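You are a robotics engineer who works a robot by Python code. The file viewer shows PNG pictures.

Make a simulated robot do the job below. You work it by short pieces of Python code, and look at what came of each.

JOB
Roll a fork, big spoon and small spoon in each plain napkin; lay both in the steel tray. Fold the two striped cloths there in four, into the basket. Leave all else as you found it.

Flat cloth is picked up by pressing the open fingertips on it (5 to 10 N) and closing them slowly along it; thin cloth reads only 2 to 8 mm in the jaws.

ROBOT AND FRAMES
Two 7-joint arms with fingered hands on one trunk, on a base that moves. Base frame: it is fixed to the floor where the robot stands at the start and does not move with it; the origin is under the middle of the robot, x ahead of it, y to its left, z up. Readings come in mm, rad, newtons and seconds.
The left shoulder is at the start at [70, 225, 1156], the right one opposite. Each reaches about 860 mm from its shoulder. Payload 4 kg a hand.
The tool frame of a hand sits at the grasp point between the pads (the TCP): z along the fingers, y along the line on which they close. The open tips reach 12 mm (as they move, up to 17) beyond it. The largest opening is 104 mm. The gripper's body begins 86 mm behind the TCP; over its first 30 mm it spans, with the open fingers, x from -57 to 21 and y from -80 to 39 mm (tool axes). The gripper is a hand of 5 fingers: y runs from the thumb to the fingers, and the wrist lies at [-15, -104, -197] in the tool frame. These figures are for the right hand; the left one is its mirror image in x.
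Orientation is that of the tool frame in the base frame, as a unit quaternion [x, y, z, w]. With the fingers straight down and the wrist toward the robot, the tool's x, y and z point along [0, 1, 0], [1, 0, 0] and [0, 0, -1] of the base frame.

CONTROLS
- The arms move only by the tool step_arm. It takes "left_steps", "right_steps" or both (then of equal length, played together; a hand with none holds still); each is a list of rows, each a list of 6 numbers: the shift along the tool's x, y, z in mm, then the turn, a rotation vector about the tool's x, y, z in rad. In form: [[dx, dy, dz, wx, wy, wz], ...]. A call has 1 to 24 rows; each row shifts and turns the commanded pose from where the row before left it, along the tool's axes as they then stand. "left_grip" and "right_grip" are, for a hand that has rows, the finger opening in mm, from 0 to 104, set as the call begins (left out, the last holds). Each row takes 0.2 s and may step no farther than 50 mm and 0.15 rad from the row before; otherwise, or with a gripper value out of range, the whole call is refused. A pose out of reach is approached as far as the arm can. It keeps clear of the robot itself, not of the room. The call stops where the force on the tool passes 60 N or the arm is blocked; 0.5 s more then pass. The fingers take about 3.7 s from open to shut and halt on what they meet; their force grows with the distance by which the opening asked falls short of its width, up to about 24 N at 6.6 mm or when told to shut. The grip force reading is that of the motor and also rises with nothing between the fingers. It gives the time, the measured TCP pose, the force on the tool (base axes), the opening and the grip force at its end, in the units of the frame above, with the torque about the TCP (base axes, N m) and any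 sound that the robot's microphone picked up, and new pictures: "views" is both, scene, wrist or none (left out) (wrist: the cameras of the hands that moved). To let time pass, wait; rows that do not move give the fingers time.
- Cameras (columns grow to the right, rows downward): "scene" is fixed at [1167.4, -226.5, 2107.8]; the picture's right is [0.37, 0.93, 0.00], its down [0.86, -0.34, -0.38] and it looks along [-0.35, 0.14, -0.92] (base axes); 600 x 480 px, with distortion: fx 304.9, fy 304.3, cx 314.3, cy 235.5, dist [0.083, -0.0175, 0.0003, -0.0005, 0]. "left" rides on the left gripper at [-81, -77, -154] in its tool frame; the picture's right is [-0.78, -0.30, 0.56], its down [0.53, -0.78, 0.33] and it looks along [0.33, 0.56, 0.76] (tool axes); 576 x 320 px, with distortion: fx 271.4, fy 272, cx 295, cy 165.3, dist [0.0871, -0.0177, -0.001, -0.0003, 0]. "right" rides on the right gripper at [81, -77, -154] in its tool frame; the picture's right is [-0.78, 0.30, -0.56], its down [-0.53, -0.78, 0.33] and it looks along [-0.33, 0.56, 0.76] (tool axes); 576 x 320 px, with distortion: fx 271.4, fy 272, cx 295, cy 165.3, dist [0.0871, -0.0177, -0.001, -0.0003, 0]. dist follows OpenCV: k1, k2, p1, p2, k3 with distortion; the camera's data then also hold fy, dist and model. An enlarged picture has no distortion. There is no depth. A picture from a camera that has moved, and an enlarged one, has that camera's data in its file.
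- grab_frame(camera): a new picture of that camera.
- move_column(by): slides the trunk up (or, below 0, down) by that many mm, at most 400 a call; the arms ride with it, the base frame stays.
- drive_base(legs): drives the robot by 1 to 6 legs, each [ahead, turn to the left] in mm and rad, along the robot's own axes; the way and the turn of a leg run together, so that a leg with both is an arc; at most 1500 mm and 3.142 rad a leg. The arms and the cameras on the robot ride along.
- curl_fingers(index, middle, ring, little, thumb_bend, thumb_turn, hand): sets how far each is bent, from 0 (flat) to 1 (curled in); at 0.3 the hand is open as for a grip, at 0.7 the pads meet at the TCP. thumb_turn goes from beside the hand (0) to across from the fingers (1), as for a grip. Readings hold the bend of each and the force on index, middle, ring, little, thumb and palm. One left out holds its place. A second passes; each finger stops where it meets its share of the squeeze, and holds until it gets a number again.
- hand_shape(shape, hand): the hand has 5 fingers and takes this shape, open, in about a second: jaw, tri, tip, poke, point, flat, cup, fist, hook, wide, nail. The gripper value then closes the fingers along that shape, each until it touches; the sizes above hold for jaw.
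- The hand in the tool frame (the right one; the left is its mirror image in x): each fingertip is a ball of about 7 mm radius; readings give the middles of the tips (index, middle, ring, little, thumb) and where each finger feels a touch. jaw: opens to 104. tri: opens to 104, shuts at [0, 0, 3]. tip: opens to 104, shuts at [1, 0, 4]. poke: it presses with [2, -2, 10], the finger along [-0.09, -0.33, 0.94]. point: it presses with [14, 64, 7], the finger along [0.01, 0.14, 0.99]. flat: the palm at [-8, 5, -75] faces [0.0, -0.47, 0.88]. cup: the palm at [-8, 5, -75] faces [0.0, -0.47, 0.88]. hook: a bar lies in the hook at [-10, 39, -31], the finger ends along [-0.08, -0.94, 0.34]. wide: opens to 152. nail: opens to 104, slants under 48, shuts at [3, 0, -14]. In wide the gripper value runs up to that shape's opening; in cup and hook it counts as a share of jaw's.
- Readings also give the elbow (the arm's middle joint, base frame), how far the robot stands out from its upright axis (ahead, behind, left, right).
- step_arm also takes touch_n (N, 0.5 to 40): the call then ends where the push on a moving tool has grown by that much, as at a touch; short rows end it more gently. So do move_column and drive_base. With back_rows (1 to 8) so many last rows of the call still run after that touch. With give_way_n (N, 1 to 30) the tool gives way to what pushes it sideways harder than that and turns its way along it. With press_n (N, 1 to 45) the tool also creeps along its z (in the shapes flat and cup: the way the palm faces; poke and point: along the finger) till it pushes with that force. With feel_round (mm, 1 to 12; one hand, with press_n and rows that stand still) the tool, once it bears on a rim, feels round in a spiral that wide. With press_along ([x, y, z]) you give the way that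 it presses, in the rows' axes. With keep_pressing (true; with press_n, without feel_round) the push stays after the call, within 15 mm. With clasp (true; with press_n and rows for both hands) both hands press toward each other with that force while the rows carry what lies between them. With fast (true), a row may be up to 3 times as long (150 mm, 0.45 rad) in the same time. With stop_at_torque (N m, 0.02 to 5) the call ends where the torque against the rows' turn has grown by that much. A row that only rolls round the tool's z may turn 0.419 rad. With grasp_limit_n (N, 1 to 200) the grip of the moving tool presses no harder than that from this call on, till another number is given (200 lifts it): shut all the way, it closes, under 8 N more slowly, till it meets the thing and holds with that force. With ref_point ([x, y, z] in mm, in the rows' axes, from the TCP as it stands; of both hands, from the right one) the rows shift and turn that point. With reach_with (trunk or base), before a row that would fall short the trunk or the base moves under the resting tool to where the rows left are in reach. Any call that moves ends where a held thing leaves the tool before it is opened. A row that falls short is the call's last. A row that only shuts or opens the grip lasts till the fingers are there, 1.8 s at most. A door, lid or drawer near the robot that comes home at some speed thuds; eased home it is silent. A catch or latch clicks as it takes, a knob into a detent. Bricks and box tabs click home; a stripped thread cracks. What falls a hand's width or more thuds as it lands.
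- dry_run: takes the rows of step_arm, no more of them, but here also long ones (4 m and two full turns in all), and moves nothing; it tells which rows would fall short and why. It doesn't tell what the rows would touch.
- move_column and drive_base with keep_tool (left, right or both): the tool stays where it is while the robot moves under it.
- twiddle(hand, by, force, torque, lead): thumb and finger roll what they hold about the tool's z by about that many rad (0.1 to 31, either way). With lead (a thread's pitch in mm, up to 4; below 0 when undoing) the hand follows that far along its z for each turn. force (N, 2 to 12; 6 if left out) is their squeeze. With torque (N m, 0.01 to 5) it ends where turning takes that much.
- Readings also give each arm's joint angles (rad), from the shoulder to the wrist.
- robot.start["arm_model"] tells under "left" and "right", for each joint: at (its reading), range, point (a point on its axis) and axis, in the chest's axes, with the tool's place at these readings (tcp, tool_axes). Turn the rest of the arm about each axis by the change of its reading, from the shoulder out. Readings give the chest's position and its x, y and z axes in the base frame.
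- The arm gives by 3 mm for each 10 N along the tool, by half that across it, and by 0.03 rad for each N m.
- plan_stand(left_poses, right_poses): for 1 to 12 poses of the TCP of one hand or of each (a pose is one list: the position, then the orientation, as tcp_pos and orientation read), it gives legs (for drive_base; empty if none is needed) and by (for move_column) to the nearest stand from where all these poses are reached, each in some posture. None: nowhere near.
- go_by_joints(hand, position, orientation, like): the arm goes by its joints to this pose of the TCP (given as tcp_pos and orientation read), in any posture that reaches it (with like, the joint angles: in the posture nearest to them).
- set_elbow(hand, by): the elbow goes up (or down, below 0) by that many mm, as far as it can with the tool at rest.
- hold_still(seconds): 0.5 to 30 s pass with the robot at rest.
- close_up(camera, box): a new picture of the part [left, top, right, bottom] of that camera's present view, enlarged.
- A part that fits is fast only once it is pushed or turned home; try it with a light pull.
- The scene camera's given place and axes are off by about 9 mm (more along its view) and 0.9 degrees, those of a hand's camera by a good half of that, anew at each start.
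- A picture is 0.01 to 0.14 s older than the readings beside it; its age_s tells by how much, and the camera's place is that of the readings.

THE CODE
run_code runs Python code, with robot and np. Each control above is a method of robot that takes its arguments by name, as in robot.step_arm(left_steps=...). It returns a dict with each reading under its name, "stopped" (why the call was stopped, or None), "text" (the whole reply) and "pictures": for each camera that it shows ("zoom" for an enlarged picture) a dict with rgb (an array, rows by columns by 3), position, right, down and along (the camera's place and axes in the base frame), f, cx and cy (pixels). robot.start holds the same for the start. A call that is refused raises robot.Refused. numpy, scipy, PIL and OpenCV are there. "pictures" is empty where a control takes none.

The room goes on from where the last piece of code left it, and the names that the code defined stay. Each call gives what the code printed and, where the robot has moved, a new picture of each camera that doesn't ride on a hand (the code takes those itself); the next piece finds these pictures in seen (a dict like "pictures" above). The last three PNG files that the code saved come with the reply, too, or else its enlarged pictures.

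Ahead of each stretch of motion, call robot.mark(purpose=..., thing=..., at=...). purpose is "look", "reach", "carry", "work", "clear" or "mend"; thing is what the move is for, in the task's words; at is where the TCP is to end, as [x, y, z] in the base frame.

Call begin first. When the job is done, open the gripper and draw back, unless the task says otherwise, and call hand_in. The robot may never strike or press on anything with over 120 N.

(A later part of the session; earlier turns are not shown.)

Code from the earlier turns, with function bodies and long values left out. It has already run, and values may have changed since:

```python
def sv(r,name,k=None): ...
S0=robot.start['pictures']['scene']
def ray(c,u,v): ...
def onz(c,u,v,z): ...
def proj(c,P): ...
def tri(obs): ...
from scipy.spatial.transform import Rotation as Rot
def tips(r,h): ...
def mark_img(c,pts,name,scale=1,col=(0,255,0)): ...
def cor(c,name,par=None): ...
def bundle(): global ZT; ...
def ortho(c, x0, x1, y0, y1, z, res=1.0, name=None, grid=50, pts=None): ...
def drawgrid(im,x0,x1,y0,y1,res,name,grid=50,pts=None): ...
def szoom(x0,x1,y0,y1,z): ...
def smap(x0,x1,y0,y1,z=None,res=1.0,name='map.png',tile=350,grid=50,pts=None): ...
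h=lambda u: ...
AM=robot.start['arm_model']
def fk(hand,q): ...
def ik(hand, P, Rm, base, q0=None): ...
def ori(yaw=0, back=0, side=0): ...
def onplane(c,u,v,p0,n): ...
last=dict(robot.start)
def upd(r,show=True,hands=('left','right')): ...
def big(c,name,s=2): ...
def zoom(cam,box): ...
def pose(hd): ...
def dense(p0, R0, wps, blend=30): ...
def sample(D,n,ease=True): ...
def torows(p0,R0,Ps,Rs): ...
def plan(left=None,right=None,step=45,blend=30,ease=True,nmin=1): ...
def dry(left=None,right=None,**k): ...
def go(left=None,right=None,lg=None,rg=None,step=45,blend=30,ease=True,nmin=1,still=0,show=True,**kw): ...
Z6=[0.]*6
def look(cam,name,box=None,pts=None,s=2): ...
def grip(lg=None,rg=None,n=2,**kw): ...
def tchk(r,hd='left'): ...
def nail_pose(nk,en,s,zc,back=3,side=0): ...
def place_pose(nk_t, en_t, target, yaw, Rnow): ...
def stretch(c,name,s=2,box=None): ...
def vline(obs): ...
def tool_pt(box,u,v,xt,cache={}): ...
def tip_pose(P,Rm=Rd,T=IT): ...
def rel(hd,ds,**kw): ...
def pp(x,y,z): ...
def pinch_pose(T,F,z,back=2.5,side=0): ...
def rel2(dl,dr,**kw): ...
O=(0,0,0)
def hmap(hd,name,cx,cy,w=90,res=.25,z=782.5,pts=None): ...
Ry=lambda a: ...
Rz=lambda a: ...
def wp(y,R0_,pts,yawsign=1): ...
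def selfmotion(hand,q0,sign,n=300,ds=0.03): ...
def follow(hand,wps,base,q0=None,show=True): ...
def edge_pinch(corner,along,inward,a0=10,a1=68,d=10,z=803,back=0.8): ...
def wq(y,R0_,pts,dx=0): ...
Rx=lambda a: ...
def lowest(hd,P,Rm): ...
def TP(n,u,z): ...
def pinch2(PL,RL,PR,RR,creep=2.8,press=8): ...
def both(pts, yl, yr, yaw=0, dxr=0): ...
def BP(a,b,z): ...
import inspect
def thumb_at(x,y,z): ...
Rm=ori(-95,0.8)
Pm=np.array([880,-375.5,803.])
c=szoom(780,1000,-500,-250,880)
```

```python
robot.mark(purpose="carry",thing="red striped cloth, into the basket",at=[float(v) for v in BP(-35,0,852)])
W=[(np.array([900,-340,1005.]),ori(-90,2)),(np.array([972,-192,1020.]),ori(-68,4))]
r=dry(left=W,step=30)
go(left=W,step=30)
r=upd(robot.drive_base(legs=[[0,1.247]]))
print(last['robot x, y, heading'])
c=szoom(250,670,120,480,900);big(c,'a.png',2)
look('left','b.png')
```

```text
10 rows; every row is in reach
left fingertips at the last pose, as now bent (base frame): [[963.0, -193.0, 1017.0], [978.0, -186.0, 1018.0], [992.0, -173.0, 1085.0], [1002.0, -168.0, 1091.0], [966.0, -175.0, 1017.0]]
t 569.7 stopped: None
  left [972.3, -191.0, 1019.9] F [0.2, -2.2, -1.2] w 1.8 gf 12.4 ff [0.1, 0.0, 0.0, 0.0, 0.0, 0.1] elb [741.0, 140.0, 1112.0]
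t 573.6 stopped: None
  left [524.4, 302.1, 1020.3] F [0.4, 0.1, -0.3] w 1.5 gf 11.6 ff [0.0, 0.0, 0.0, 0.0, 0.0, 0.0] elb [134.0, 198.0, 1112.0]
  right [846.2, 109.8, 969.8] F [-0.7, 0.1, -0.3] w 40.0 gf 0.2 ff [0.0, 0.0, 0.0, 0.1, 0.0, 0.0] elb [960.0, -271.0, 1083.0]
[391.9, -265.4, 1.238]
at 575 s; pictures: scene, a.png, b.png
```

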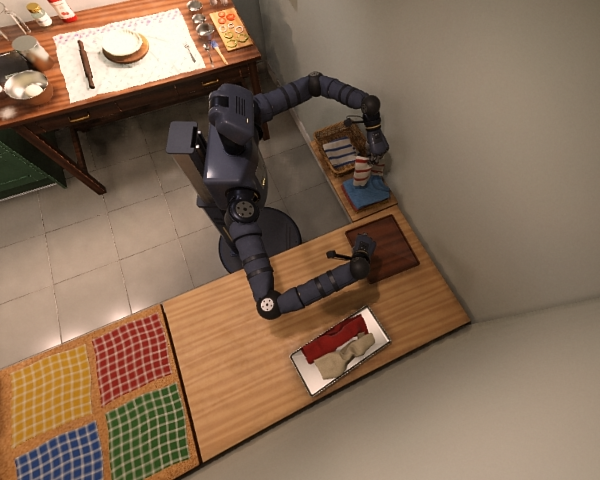

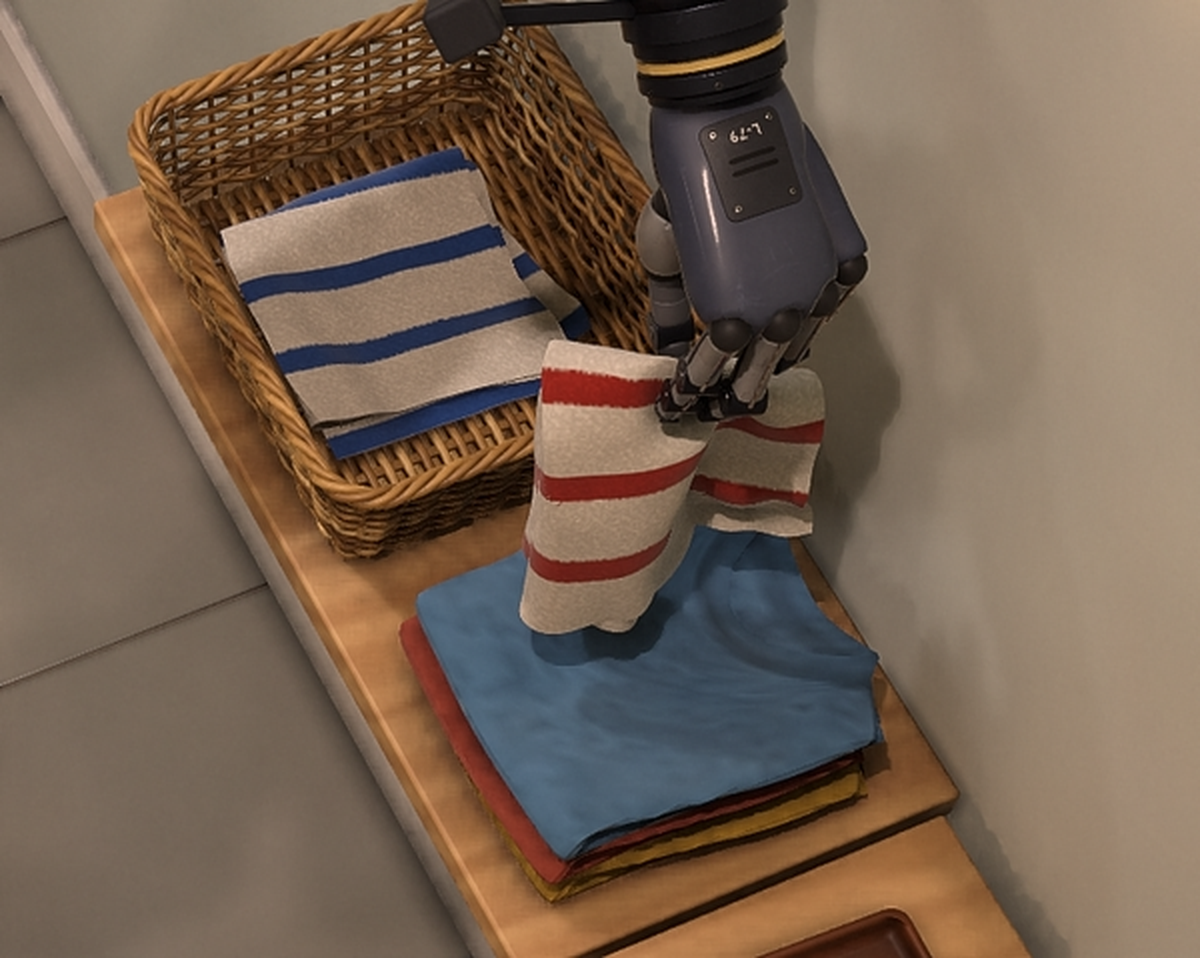

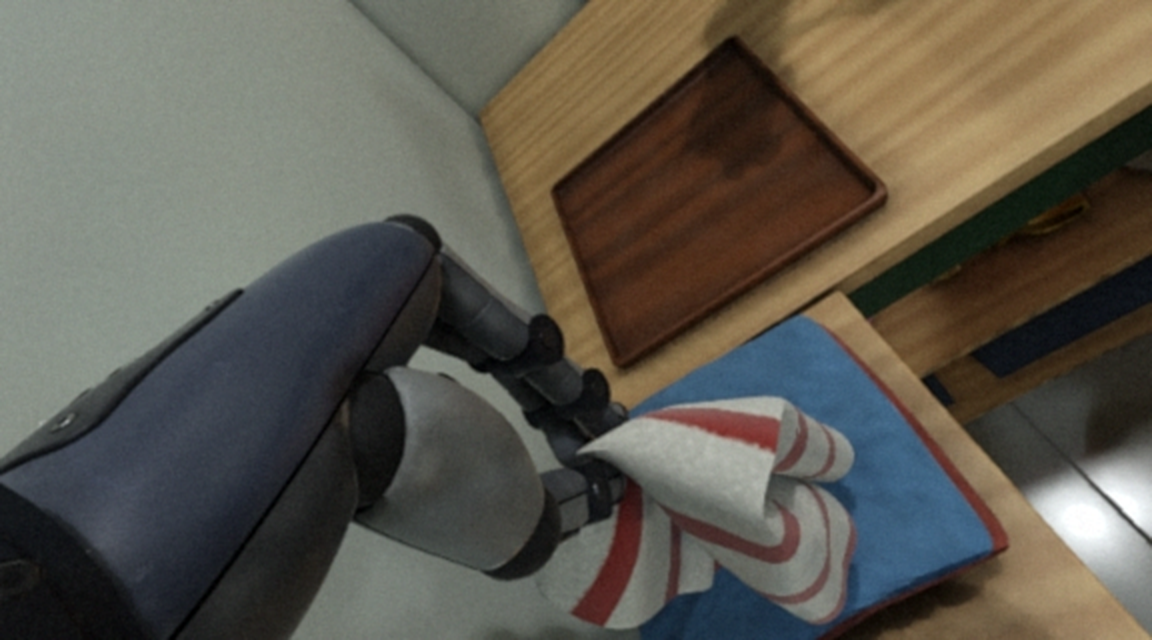

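```python
W=[(BP(215,-2,992),ori(3.6,4)),(BP(185,0,970),ori(3.6,5)),(BP(150,2,955),ori(3.6,6)),(BP(125,2,940),ori(3.6,9))]
go(left=W,step=16,blend=15)
c=szoom(300,600,170,430,860);big(c,'a.png',2)
look('left','b.png')
look('right','c.png')
```

```text
t 579.1 stopped: None
  left [418.0, 301.7, 939.8] F [0.5, 0.0, -0.7] w 1.5 gf 12.1 ff [0.0, 0.1, 0.0, 0.0, 0.1, 0.0] elb [23.0, 147.0, 1067.0]
at 579 s; pictures: scene, a.png, b.png, c.png
```

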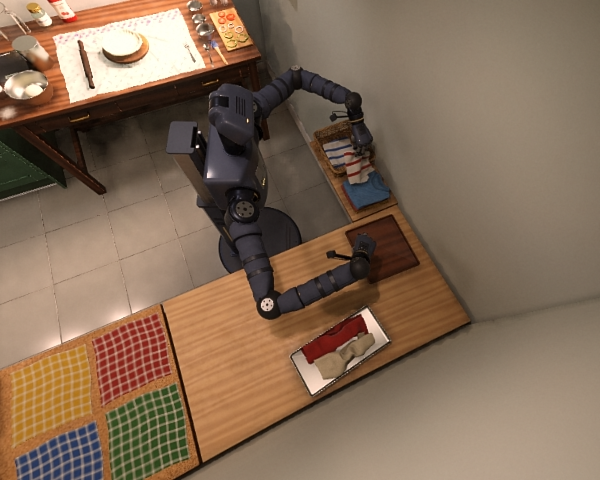

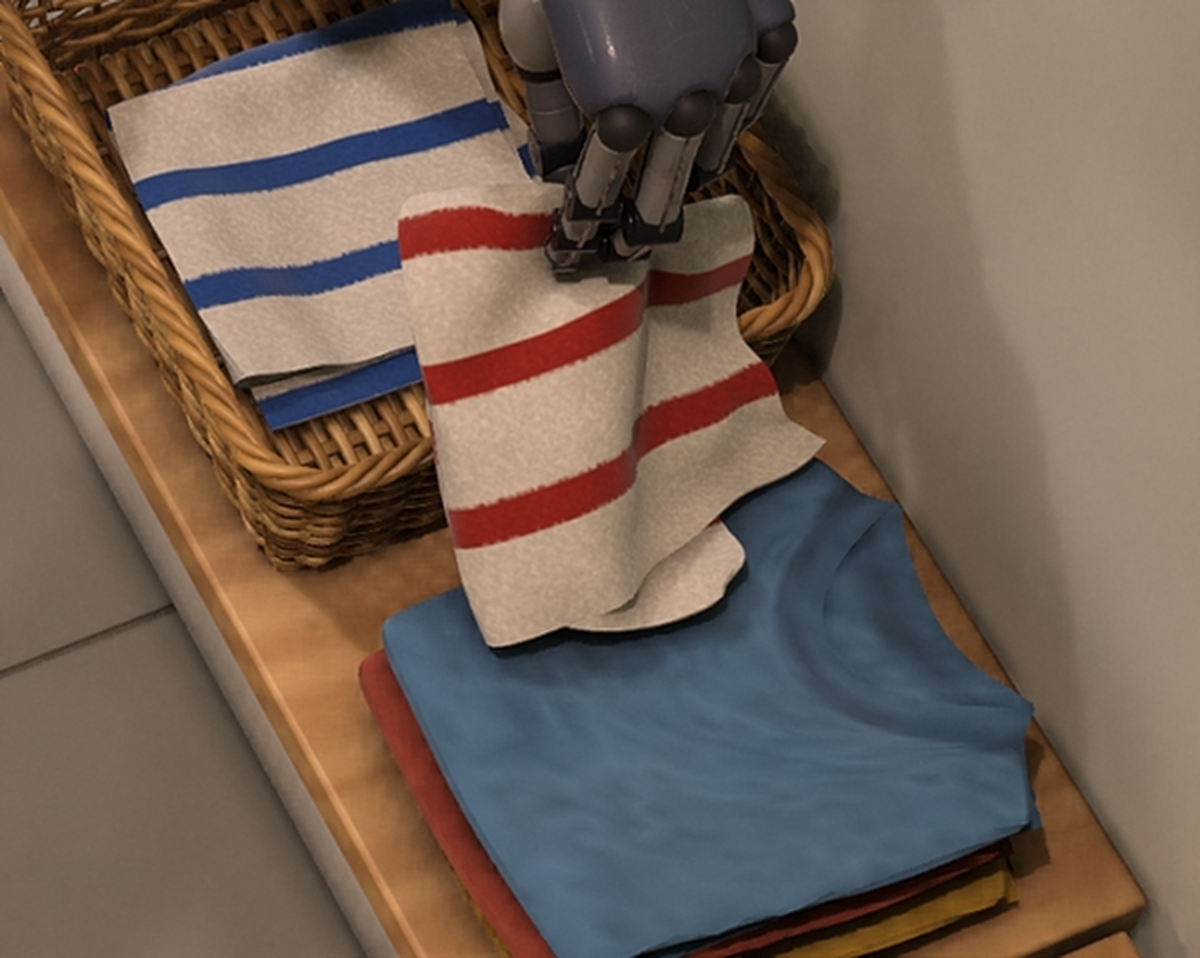

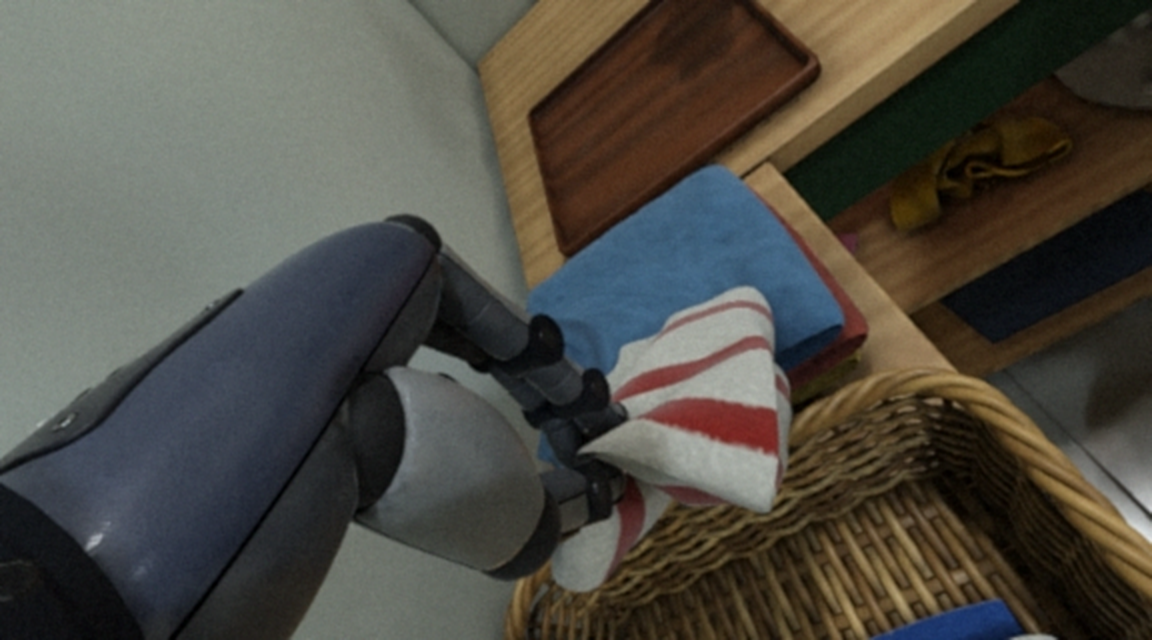

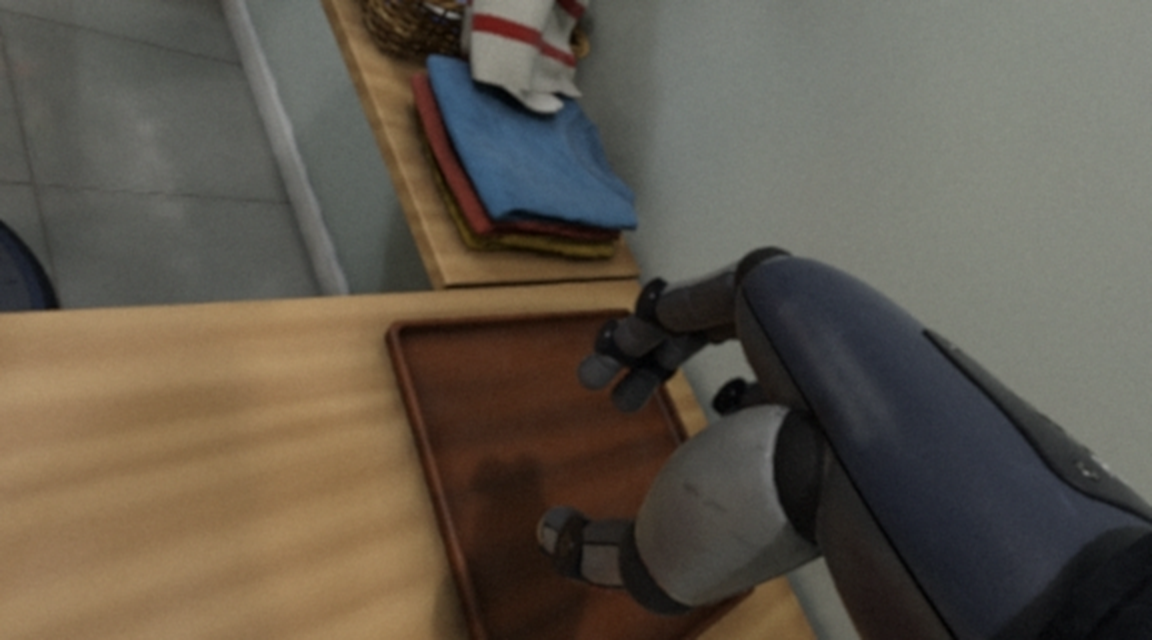

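```python
c=szoom(400,520,230,370,860);big(c,'a.png',2)
look('left','b.png',box=[240,130,420,310])
look('right','c.png',box=[210,0,320,70])
```

```text
at 579 s; pictures: a.png, b.png, c.png
```

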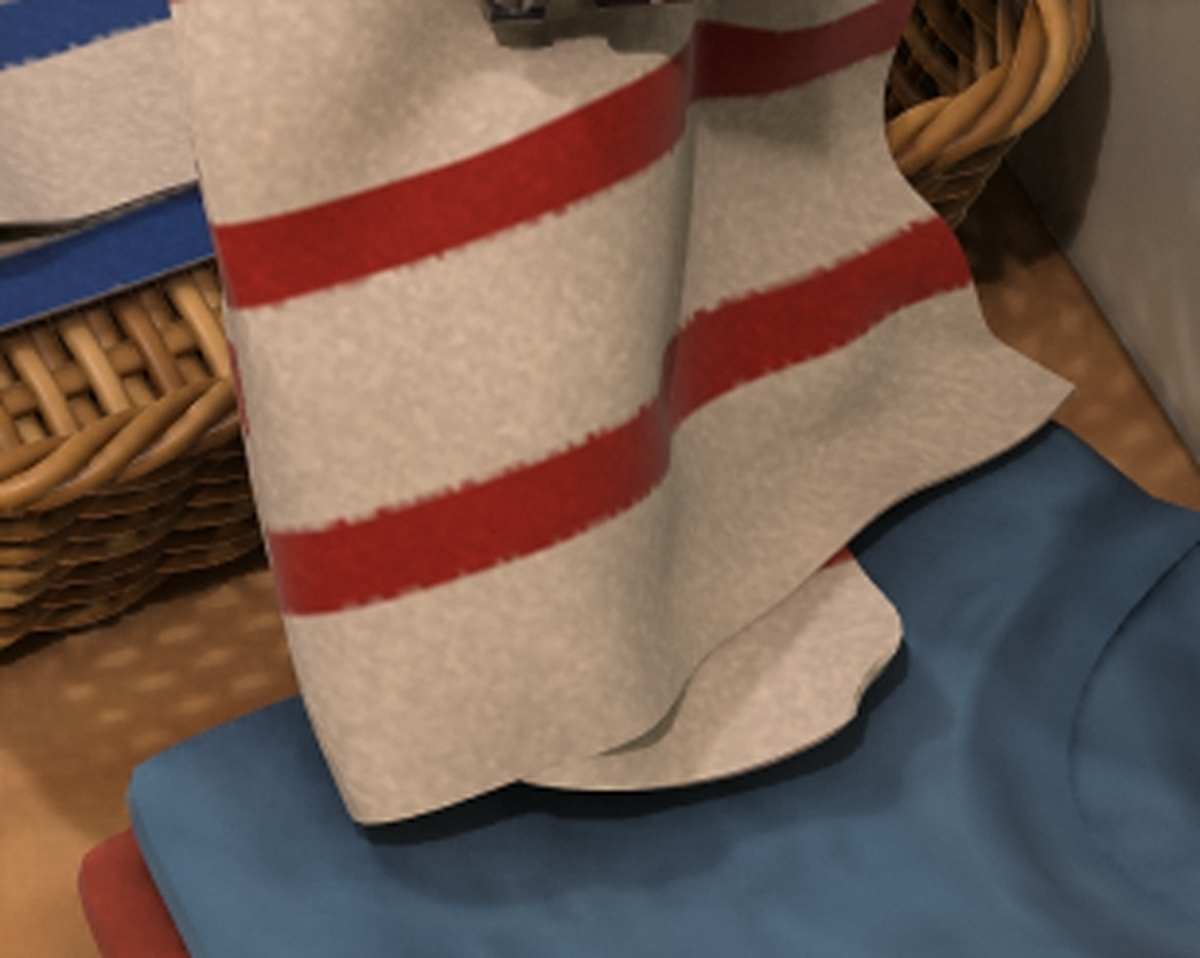

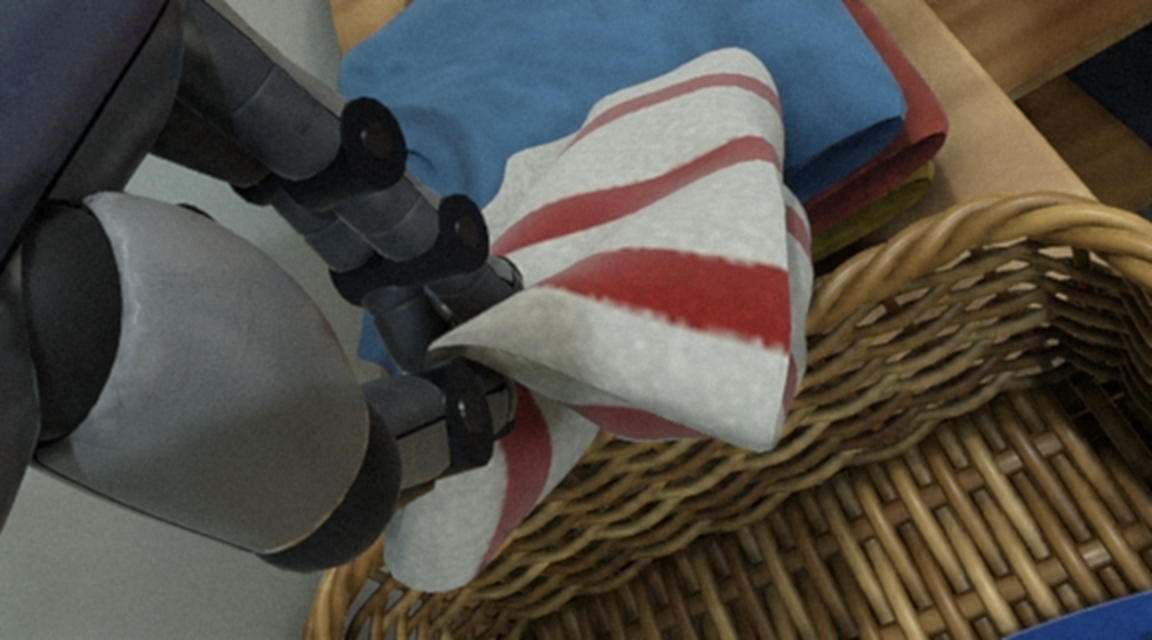

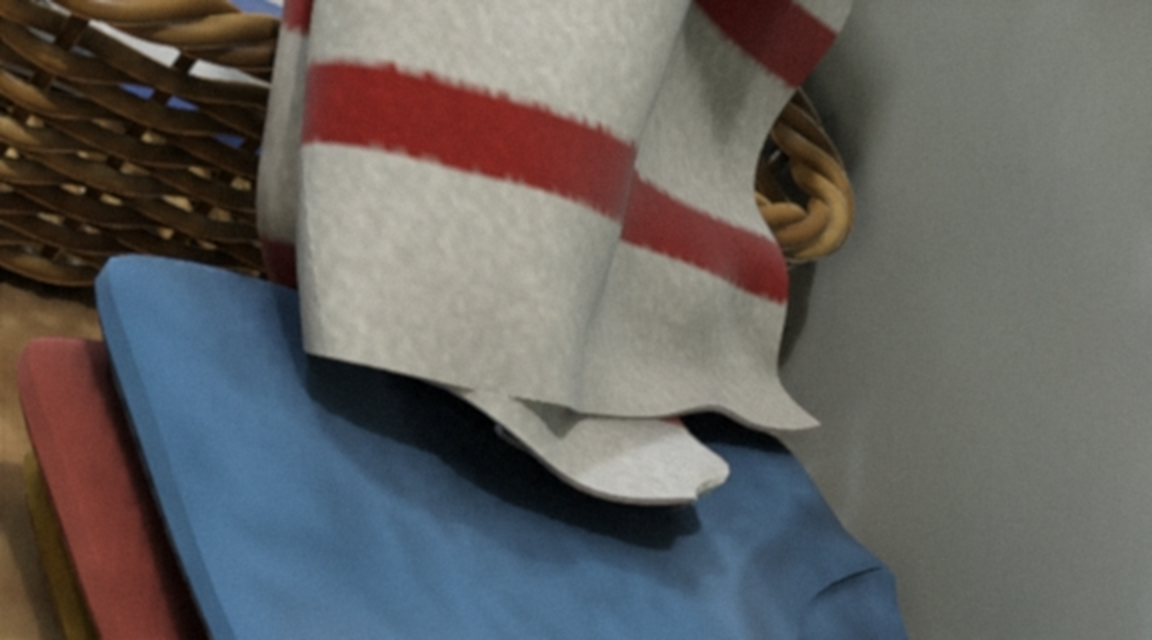

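```python
def shake_R(psi,pitch=0):
    z=np.array([np.cos(np.radians(psi)),np.sin(np.radians(psi)),0.]);x=np.array([0,0,1.])
    y=np.cross(z,x);M=np.c_[x,y,z]
    return M@Rot.from_euler('y',-pitch,degrees=True).as_matrix()
print(shake_R(135,10)[:,2])
Lh=np.array([545,275,1070.]);nd=np.array([.707,-.707,0])
WL=[(np.array([425,302,1000.]),ori(8,6)),(np.array([480,292,1055.]),ori(28,3)),(Lh,ori(45,2))]
Rpre=Lh+nd*170+[0,0,-68]
WR=[(np.array([780,100,990.]),ori(100,35)),(Rpre,shake_R(135,0))]
print(pose('right'),last['right_joint angles'],last['left_joint angles'])
r=dry(left=WL,right=WR)
r=dry(left=WL,right=WR+[(Lh+nd*42+[0,0,-68],shake_R(135,0))])
c=cor(S0,'scene')
for uv in [(270,65),(0,125),(140,100)]:
    print(onz(c,uv,800))
print(last['stands out'])
```

```text
[-0.696  0.696 -0.174]
(array([846.4, 109.6, 969.7]), array([[-0.644, -0.753, -0.137],
       [-0.765,  0.635,  0.11 ],
       [ 0.004,  0.176, -0.984]])) [1.168, 1.276, -0.986, 1.712, 2.087, -1.211, -0.857] [1.285, 0.969, -1.182, 1.759, 1.796, -1.021, -0.497]
19 rows; every row is in reach
left fingertips at the last pose, as now bent (base frame): [[549.0, 268.0, 1067.0], [537.0, 278.0, 1067.0], [522.0, 287.0, 1135.0], [513.0, 295.0, 1141.0], [531.0, 263.0, 1068.0]]
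right fingertips at the last pose, as now bent (base frame): [[682.0, 177.0, 1010.0], [682.0, 177.0, 993.0], [699.0, 111.0, 977.0], [703.0, 105.0, 965.0], [642.0, 136.0, 1002.0]]
23 rows; every row is in reach
left fingertips at the last pose, as now bent (base frame): [[549.0, 268.0, 1067.0], [537.0, 278.0, 1067.0], [522.0, 287.0, 1135.0], [513.0, 295.0, 1141.0], [531.0, 263.0, 1067.0]]
right fingertips at the last pose, as now bent (base frame): [[591.0, 268.0, 1010.0], [592.0, 268.0, 993.0], [608.0, 202.0, 977.0], [613.0, 196.0, 965.0], [552.0, 227.0, 1002.0]]
Traceback (most recent call last):
  File "code207", line 16, in <module>
    print(onz(c,uv,800))
          ~~~^^^^^^^^^^
TypeError: onz() missing 1 required positional argument: 'z'
at 579 s; pictures: scene
```

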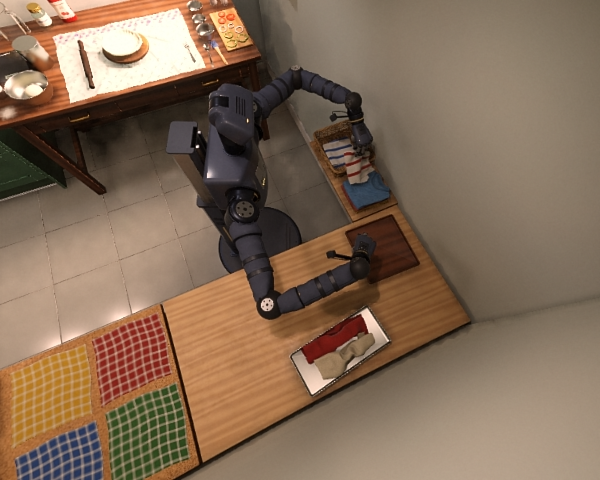

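```python
c=cor(S0,'scene')
for uv in [(270,65),(0,125),(140,100)]:
    print(onz(c,uv[0],uv[1],800))
Lh=np.array([520,298,1070.])
WL=[(np.array([422,302,1000.]),ori(8,6)),(np.array([465,300,1055.]),ori(28,3)),(Lh,ori(45,2))]
Rpre=Lh+nd*150+[0,0,-68]
WR=[(np.array([750,130,990.]),ori(100,35)),(Rpre,shake_R(135,0))]
robot.mark(purpose="mend",thing="red striped cloth, take it by the folded side so the sagging inner layer hangs straight",at=[float(v) for v in Lh+nd*42+[0,0,-68]])
r=dry(left=WL,right=WR,step=30)
if 'every row' in r['text']:
    go(left=WL,right=WR,rg=80,step=30,still=2)
    look('right','a.png');look('left','b.png')
    c=szoom(400,680,130,400,1000);big(c,'c.png',2)
```

```text
[-414.128  131.738  800.   ]
[ -408.532 -1242.353   800.   ]
[-379.148 -599.803  800.   ]
28 rows; every row is in reach
left fingertips at the last pose, as now bent (base frame): [[524.0, 291.0, 1067.0], [512.0, 301.0, 1067.0], [497.0, 310.0, 1135.0], [489.0, 319.0, 1141.0], [506.0, 286.0, 1068.0]]
right fingertips at the last pose, as now bent (base frame): [[643.0, 214.0, 1010.0], [643.0, 214.0, 993.0], [660.0, 148.0, 977.0], [664.0, 142.0, 965.0], [603.0, 173.0, 1002.0]]
t 586.0 stopped: None
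  left [519.8, 297.3, 1069.9] F [0.9, -0.5, -0.4] w 1.5 gf 12.0 ff [0.0, 0.1, 0.0, 0.0, 0.0, 0.0] elb [137.0, 196.0, 1162.0]
  right [626.0, 192.1, 1002.2] F [-0.4, 1.5, -2.8] w 78.3 gf 0.0 ff [0.1, 0.0, 0.0, 0.1, 0.1, 0.0] elb [851.0, -261.0, 870.0]
at 587 s; pictures: scene, a.png, b.png, c.png
```

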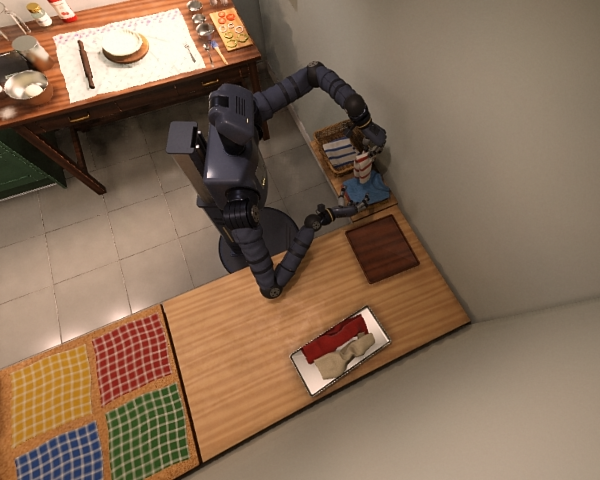

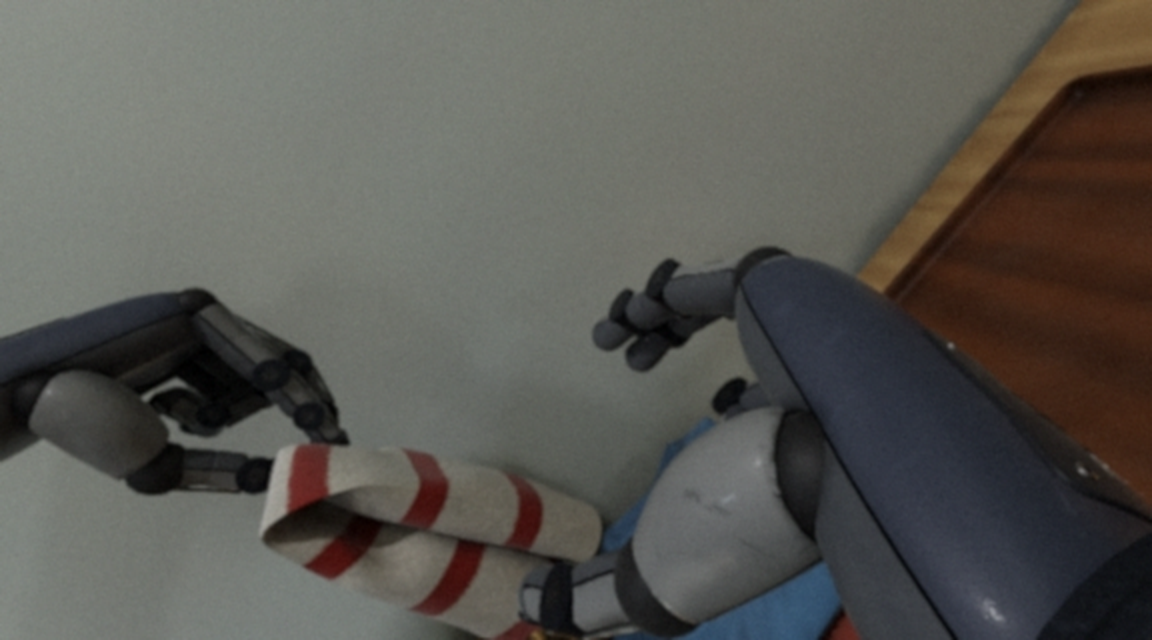

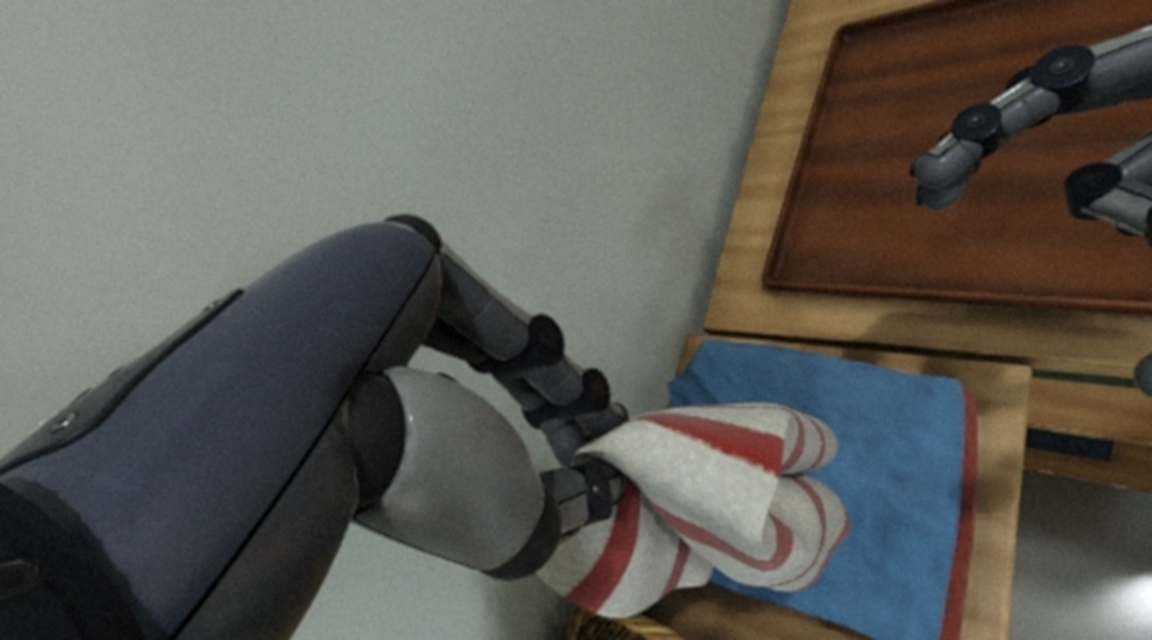

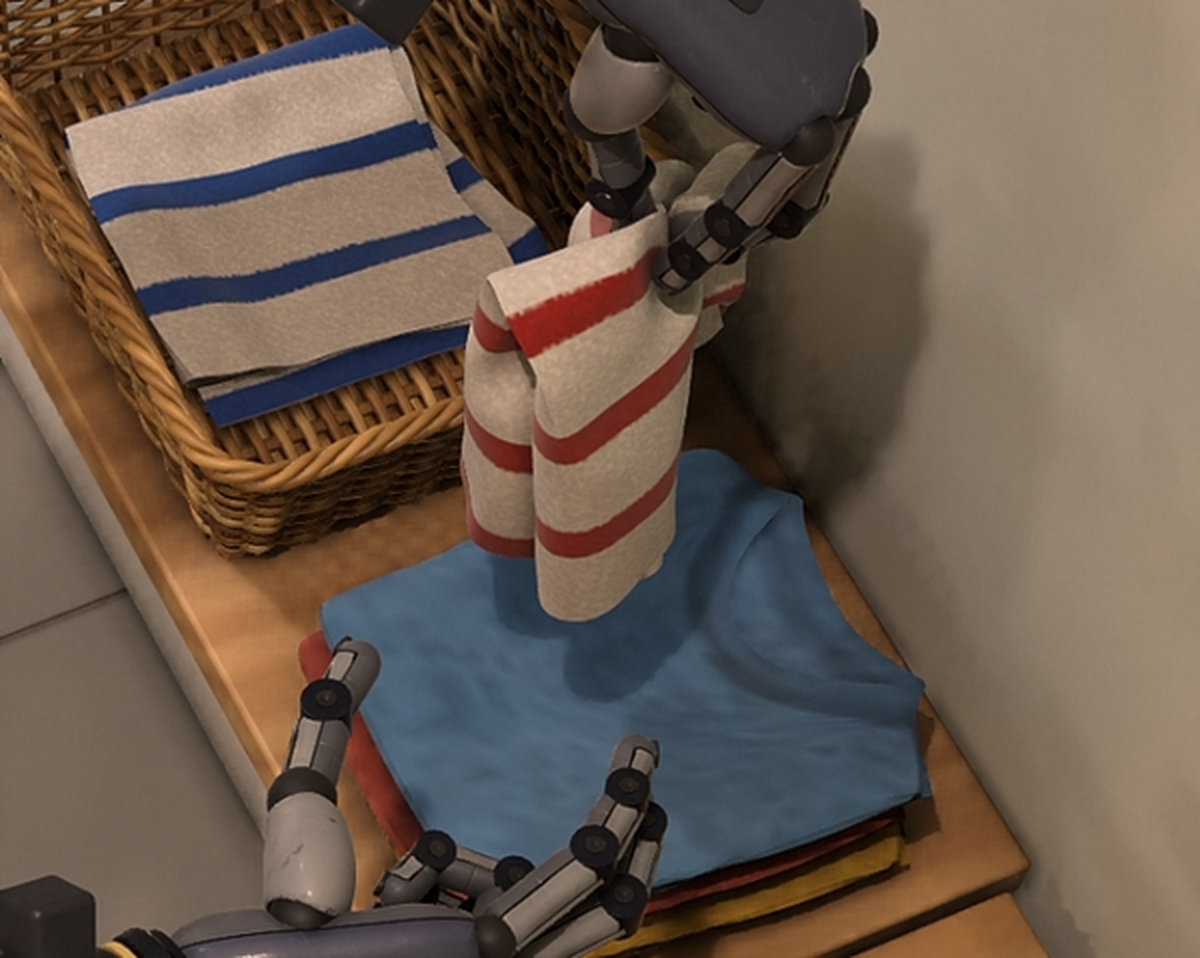

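```python
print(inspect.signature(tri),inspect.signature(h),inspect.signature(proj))
cR=cor(robot.grab_frame(camera='right')['pictures']['right'],'right')
cL=cor(robot.grab_frame(camera='left')['pictures']['left'],'left')
cS=cor(szoom(400,680,130,400,1000),'scene')
def ray(c,u,v):
    p0=np.array(c['position'],float);p1=np.array(onz(c,u,v,p0[2]-100),float);d=p1-p0;d/=np.linalg.norm(d)
    if d@np.array(c['along'])<0:d=-d
    return p0,d
def tri3(obs):
    A=np.zeros((3,3));b=np.zeros(3);L=[]
    for c,(u,v) in obs:
        p,d=ray(c,u/2,v/2);M=np.eye(3)-np.outer(d,d);A+=M;b+=M@p;L.append((p,M))
    X=np.linalg.solve(A,b);return X,[round(float(np.linalg.norm(M@(X-p))),1) for p,M in L]
ty=np.array([.707,.707,0])
def loc(X): d=X-Lh;return np.array([d@nd,d@ty,d[2]]).round(1)
for nm,o in dict(crest=[(cR,(262,540)),(cL,(762,545)),(cS,(488,278))],s4=[(cR,(328,497)),(cL,(780,475)),(cS,(530,357))],
   f5=[(cR,(443,500)),(cS,(560,462))],f6=[(cR,(541,515)),(cS,(570,556))],fb=[(cR,(600,525)),(cS,(580,620))],t2=[(cR,(455,598)),(cS,(480,455))],t3=[(cR,(335,575)),(cS,(480,345))]).items():
    X,e=tri3(o);print(nm,X.round(),loc(X),e)
```

```text
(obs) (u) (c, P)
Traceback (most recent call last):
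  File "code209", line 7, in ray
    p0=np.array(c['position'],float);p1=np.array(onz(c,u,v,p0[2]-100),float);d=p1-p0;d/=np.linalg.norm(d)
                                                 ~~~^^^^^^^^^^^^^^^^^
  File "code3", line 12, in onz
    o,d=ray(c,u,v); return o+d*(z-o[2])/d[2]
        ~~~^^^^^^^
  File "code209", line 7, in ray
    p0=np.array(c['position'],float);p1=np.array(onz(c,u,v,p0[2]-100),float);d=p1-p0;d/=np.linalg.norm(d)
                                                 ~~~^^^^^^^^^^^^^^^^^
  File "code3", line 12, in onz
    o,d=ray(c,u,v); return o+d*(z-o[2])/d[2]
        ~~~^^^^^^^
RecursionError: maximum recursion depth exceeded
at 587 s; pictures: 997_zoom.png
```

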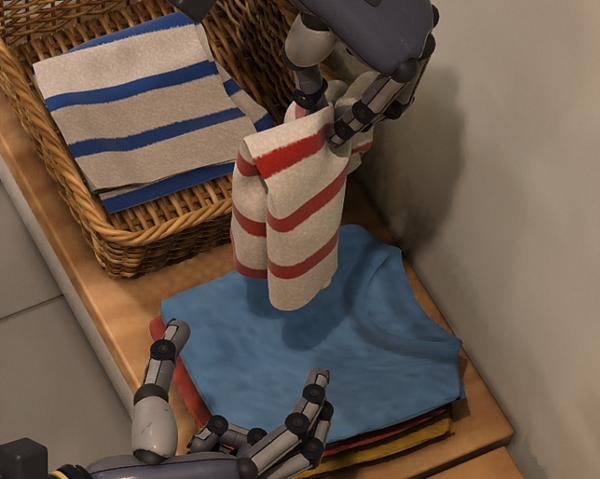

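```python
import cv2
def ray(c,u,v):
    x=(u-c['cx'])/c['f'];y=(v-c['cy'])/c.get('fy',c['f'])
    if c.get('dist') is not None:
        x,y=cv2.undistortPoints(np.array([[[x,y]]],float),np.eye(3),np.array(c['dist'],float))[0,0]
    d=x*np.array(c['right'])+y*np.array(c['down'])+np.array(c['along'])
    return np.array(c['position'],float),d/np.linalg.norm(d)
print(proj(cR,[onz(cR,100,250,1000)]))
for nm,o in dict(crest=[(cR,(262,540)),(cL,(762,545)),(cS,(488,278))],s4=[(cR,(328,497)),(cL,(780,475)),(cS,(530,357))],
   f5=[(cR,(443,500)),(cS,(560,462))],f6=[(cR,(541,515)),(cS,(570,556))],fb=[(cR,(600,525)),(cS,(580,620))],t2=[(cR,(455,598)),(cS,(480,455))],t3=[(cR,(335,575)),(cS,(480,345))]).items():
    X,e=tri3(o);print(nm,X.round(),loc(X),e)
```

```text
[[100. 250.]]
crest [ 509.  231. 1072.] [ 39.3 -55.5   1.9] [1.1, 1.2, 0.1]
s4 [ 530.  237. 1059.] [ 50.5 -35.7 -11.1] [3.1, 4.5, 2.2]
f5 [ 549.  247. 1018.] [ 56.  -15.5 -52.3] [0.6, 0.6]
f6 [558. 256. 970.] [  56.8   -2.4 -100.1] [0.5, 0.5]
fb [565. 263. 936.] [  56.8    7.4 -134.4] [0.7, 0.7]
t2 [519. 235. 989.] [ 44.1 -45.3 -81. ] [2.2, 2.2]
t3 [ 510.  231. 1040.] [ 40.6 -54.5 -29.6] [1.9, 1.9]
at 587 s; pictures: none, as the robot has not moved
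```

```python
ang=np.radians(-27);n2=nd*np.cos(ang)+ty*np.sin(ang);psi=np.degrees(np.arctan2(-n2[1],-n2[0]));print(psi)
G=Lh+nd*21+ty*(-17)+[0,0,-61]
RG=shake_R(psi+4,0)
WR=[(G+n2*85,RG),(G+n2*50,RG),(G,RG)]
r=dry(right=WR,step=15,blend=15)
print(last['right_joint angles'])
```

```text
108.0
17 rows; every row is in reach
right fingertips at the last pose, as now bent (base frame): [[564.0, 291.0, 1017.0], [565.0, 291.0, 1000.0], [537.0, 217.0, 984.0], [539.0, 210.0, 972.0], [477.0, 255.0, 1009.0]]
[0.257, 0.7, -0.581, 2.339, -0.098, -0.649, 2.368]
at 587 s; pictures: scene
```

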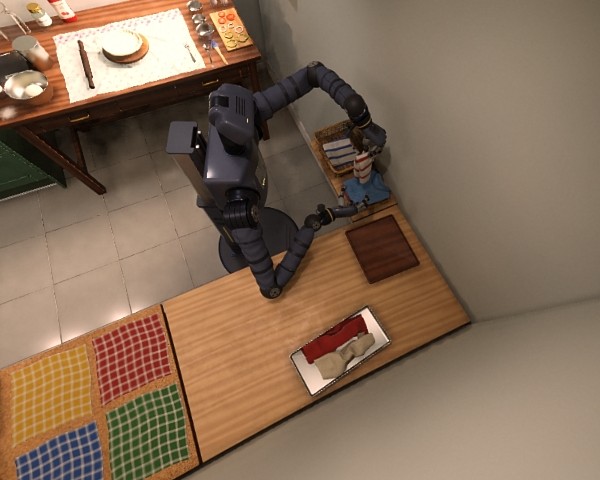

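```python
b=last['robot x, y, heading'];ch=last['chest position'];print(b,ch,np.array(AM['right']['range']))
base=(ch[0],ch[1],b[2],ch[2])
res=follow('right',[pose('right')]+WR,base)
for x in res: print(x)
```

```text
[391.9, -265.4, 1.238] [395.8, -263.7, 1116.9] [[-1.152  2.967]
 [-0.401  2.566]
 [-2.566  2.566]
 [ 0.035  2.513]
 [-2.862  2.862]
 [-2.007  2.007]
 [-3.002  3.002]]
right [0.0, 0.0, 0.0, 0.0] [ 0.33 -0.02 -0.83  2.05 -0.83 -1.09  2.33] [ 649. -151.  809.]
(0.0, array([ 0.26,  0.7 , -0.58,  2.34, -0.1 , -0.65,  2.37]), array([ 851., -260.,  870.]))
(0.0, array([ 0.17,  0.12, -0.86,  2.33, -0.85, -1.15,  2.28]), array([ 677., -216.,  794.]))
(0.0, array([ 0.23,  0.06, -0.84,  2.22, -0.83, -1.13,  2.3 ]), array([ 665., -188.,  799.]))
(0.0, array([ 0.33, -0.02, -0.83,  2.05, -0.83, -1.09,  2.33]), array([ 649., -151.,  809.]))
at 587 s; pictures: none, as the robot has not moved
```

```python
for dyaw,ps,dz in [(27,135,0),(35,143,0),(35,143,40),(42,150,40)]:
    L2=Lh+[0,0,dz]
    G=L2+Rz(dyaw)@(nd*21+ty*(-17))+[0,0,-61];RG=shake_R(ps,0);n2=-RG[:,2]
    WR=[(G+n2*90,RG),(G+n2*50,RG),(G,RG)]
    res=follow('right',[pose('right')]+WR,base,show=False)
    print(dyaw,ps,dz,[x[2] for x in res],res[-1][1])
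    res=follow('left',[pose('left'),(L2,ori(45+dyaw,2))],base)
```

```text
27 135 0 [array([ 851., -260.,  870.]), array([ 830., -225.,  857.]), array([ 803., -190.,  846.]), array([ 768., -150.,  841.])] [ 0.48  0.32 -0.77  2.09 -0.22 -0.78  2.28]
left [0.0, 0.0] [ 1.77  0.49 -1.37  1.75  1.15 -1.62  1.22] [ 172.  198. 1182.]
35 143 0 [array([ 851., -260.,  870.]), array([ 870., -221.,  894.]), array([ 844., -186.,  879.]), array([ 809., -147.,  867.])] [ 0.57  0.44 -0.81  2.05 -0.02 -0.63  2.27]
left [0.0, 0.0] [ 1.79  0.45 -1.39  1.73  1.13 -1.7   1.36] [ 185.  198. 1187.]
35 143 40 [array([ 851., -260.,  870.]), array([ 880., -203.,  910.]), array([ 853., -166.,  896.]), array([ 817., -125.,  885.])] [ 0.66  0.44 -0.8   2.09  0.07 -0.73  2.26]
left [0.0, 0.0] [ 1.86  0.43 -1.37  1.66  1.19 -1.73  1.31] [ 190.  193. 1210.]
42 150 40 [array([ 851., -260.,  870.]), array([ 909., -199.,  952.]), array([ 885., -164.,  934.]), array([ 850., -124.,  917.])] [ 0.77  0.55 -0.88  2.03  0.23 -0.56  2.27]
left [0.0, 0.0] [ 1.88  0.39 -1.39  1.64  1.18 -1.8   1.42] [ 202.  192. 1215.]
at 587 s; pictures: none, as the robot has not moved
```

```python
dyaw=38;L2=Lh+[0,0,40]
G=L2+Rz(dyaw)@(nd*21+ty*(-17))+[0,0,-61];RG=shake_R(146,0);n2=-RG[:,2]
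WL=[(L2,ori(45+dyaw,2))];WR=[(G+n2*95,RG),(G+n2*70,RG)]
r=dry(left=WL,right=WR,step=15,blend=15)
if 'every row' in r['text']:
    go(left=WL,right=WR,rg=92,step=15,blend=15,nmin=10,still=2)
    cR=cor(look('right','a.png'),'right');cL=cor(look('left','b.png'),'left')
    c=szoom(440,660,170,380,1050);big(c,'c.png',2);cS=cor(c,'scene')
    print(proj(cR,[G])*2,proj(cL,[G])*2,proj(cS,[G])*2)
```

```text
15 rows; every row is in reach
left fingertips at the last pose, as now bent (base frame): [[528.0, 295.0, 1109.0], [512.0, 296.0, 1108.0], [495.0, 294.0, 1176.0], [483.0, 295.0, 1182.0], [517.0, 280.0, 1108.0]]
right fingertips at the last pose, as now bent (base frame): [[619.0, 279.0, 1057.0], [620.0, 280.0, 1040.0], [638.0, 203.0, 1024.0], [643.0, 198.0, 1012.0], [567.0, 201.0, 1049.0]]
t 590.8 stopped: None
  left [520.7, 298.6, 1110.0] F [0.2, 0.5, -0.4] w 1.5 gf 12.0 ff [0.0, 0.1, 0.0, 0.0, 0.0, 0.0] elb [195.0, 192.0, 1212.0]
  right [596.6, 238.9, 1048.9] F [-1.4, 1.4, -2.1] w 90.6 gf 0.1 ff [0.0, 0.0, 0.0, 0.1, 0.0, 0.1] elb [881.0, -184.0, 918.0]
[[510.251 474.173]] [[726.745 479.482]] [[584.393 425.297]]
at 591 s; pictures: scene, a.png, b.png, c.png
```

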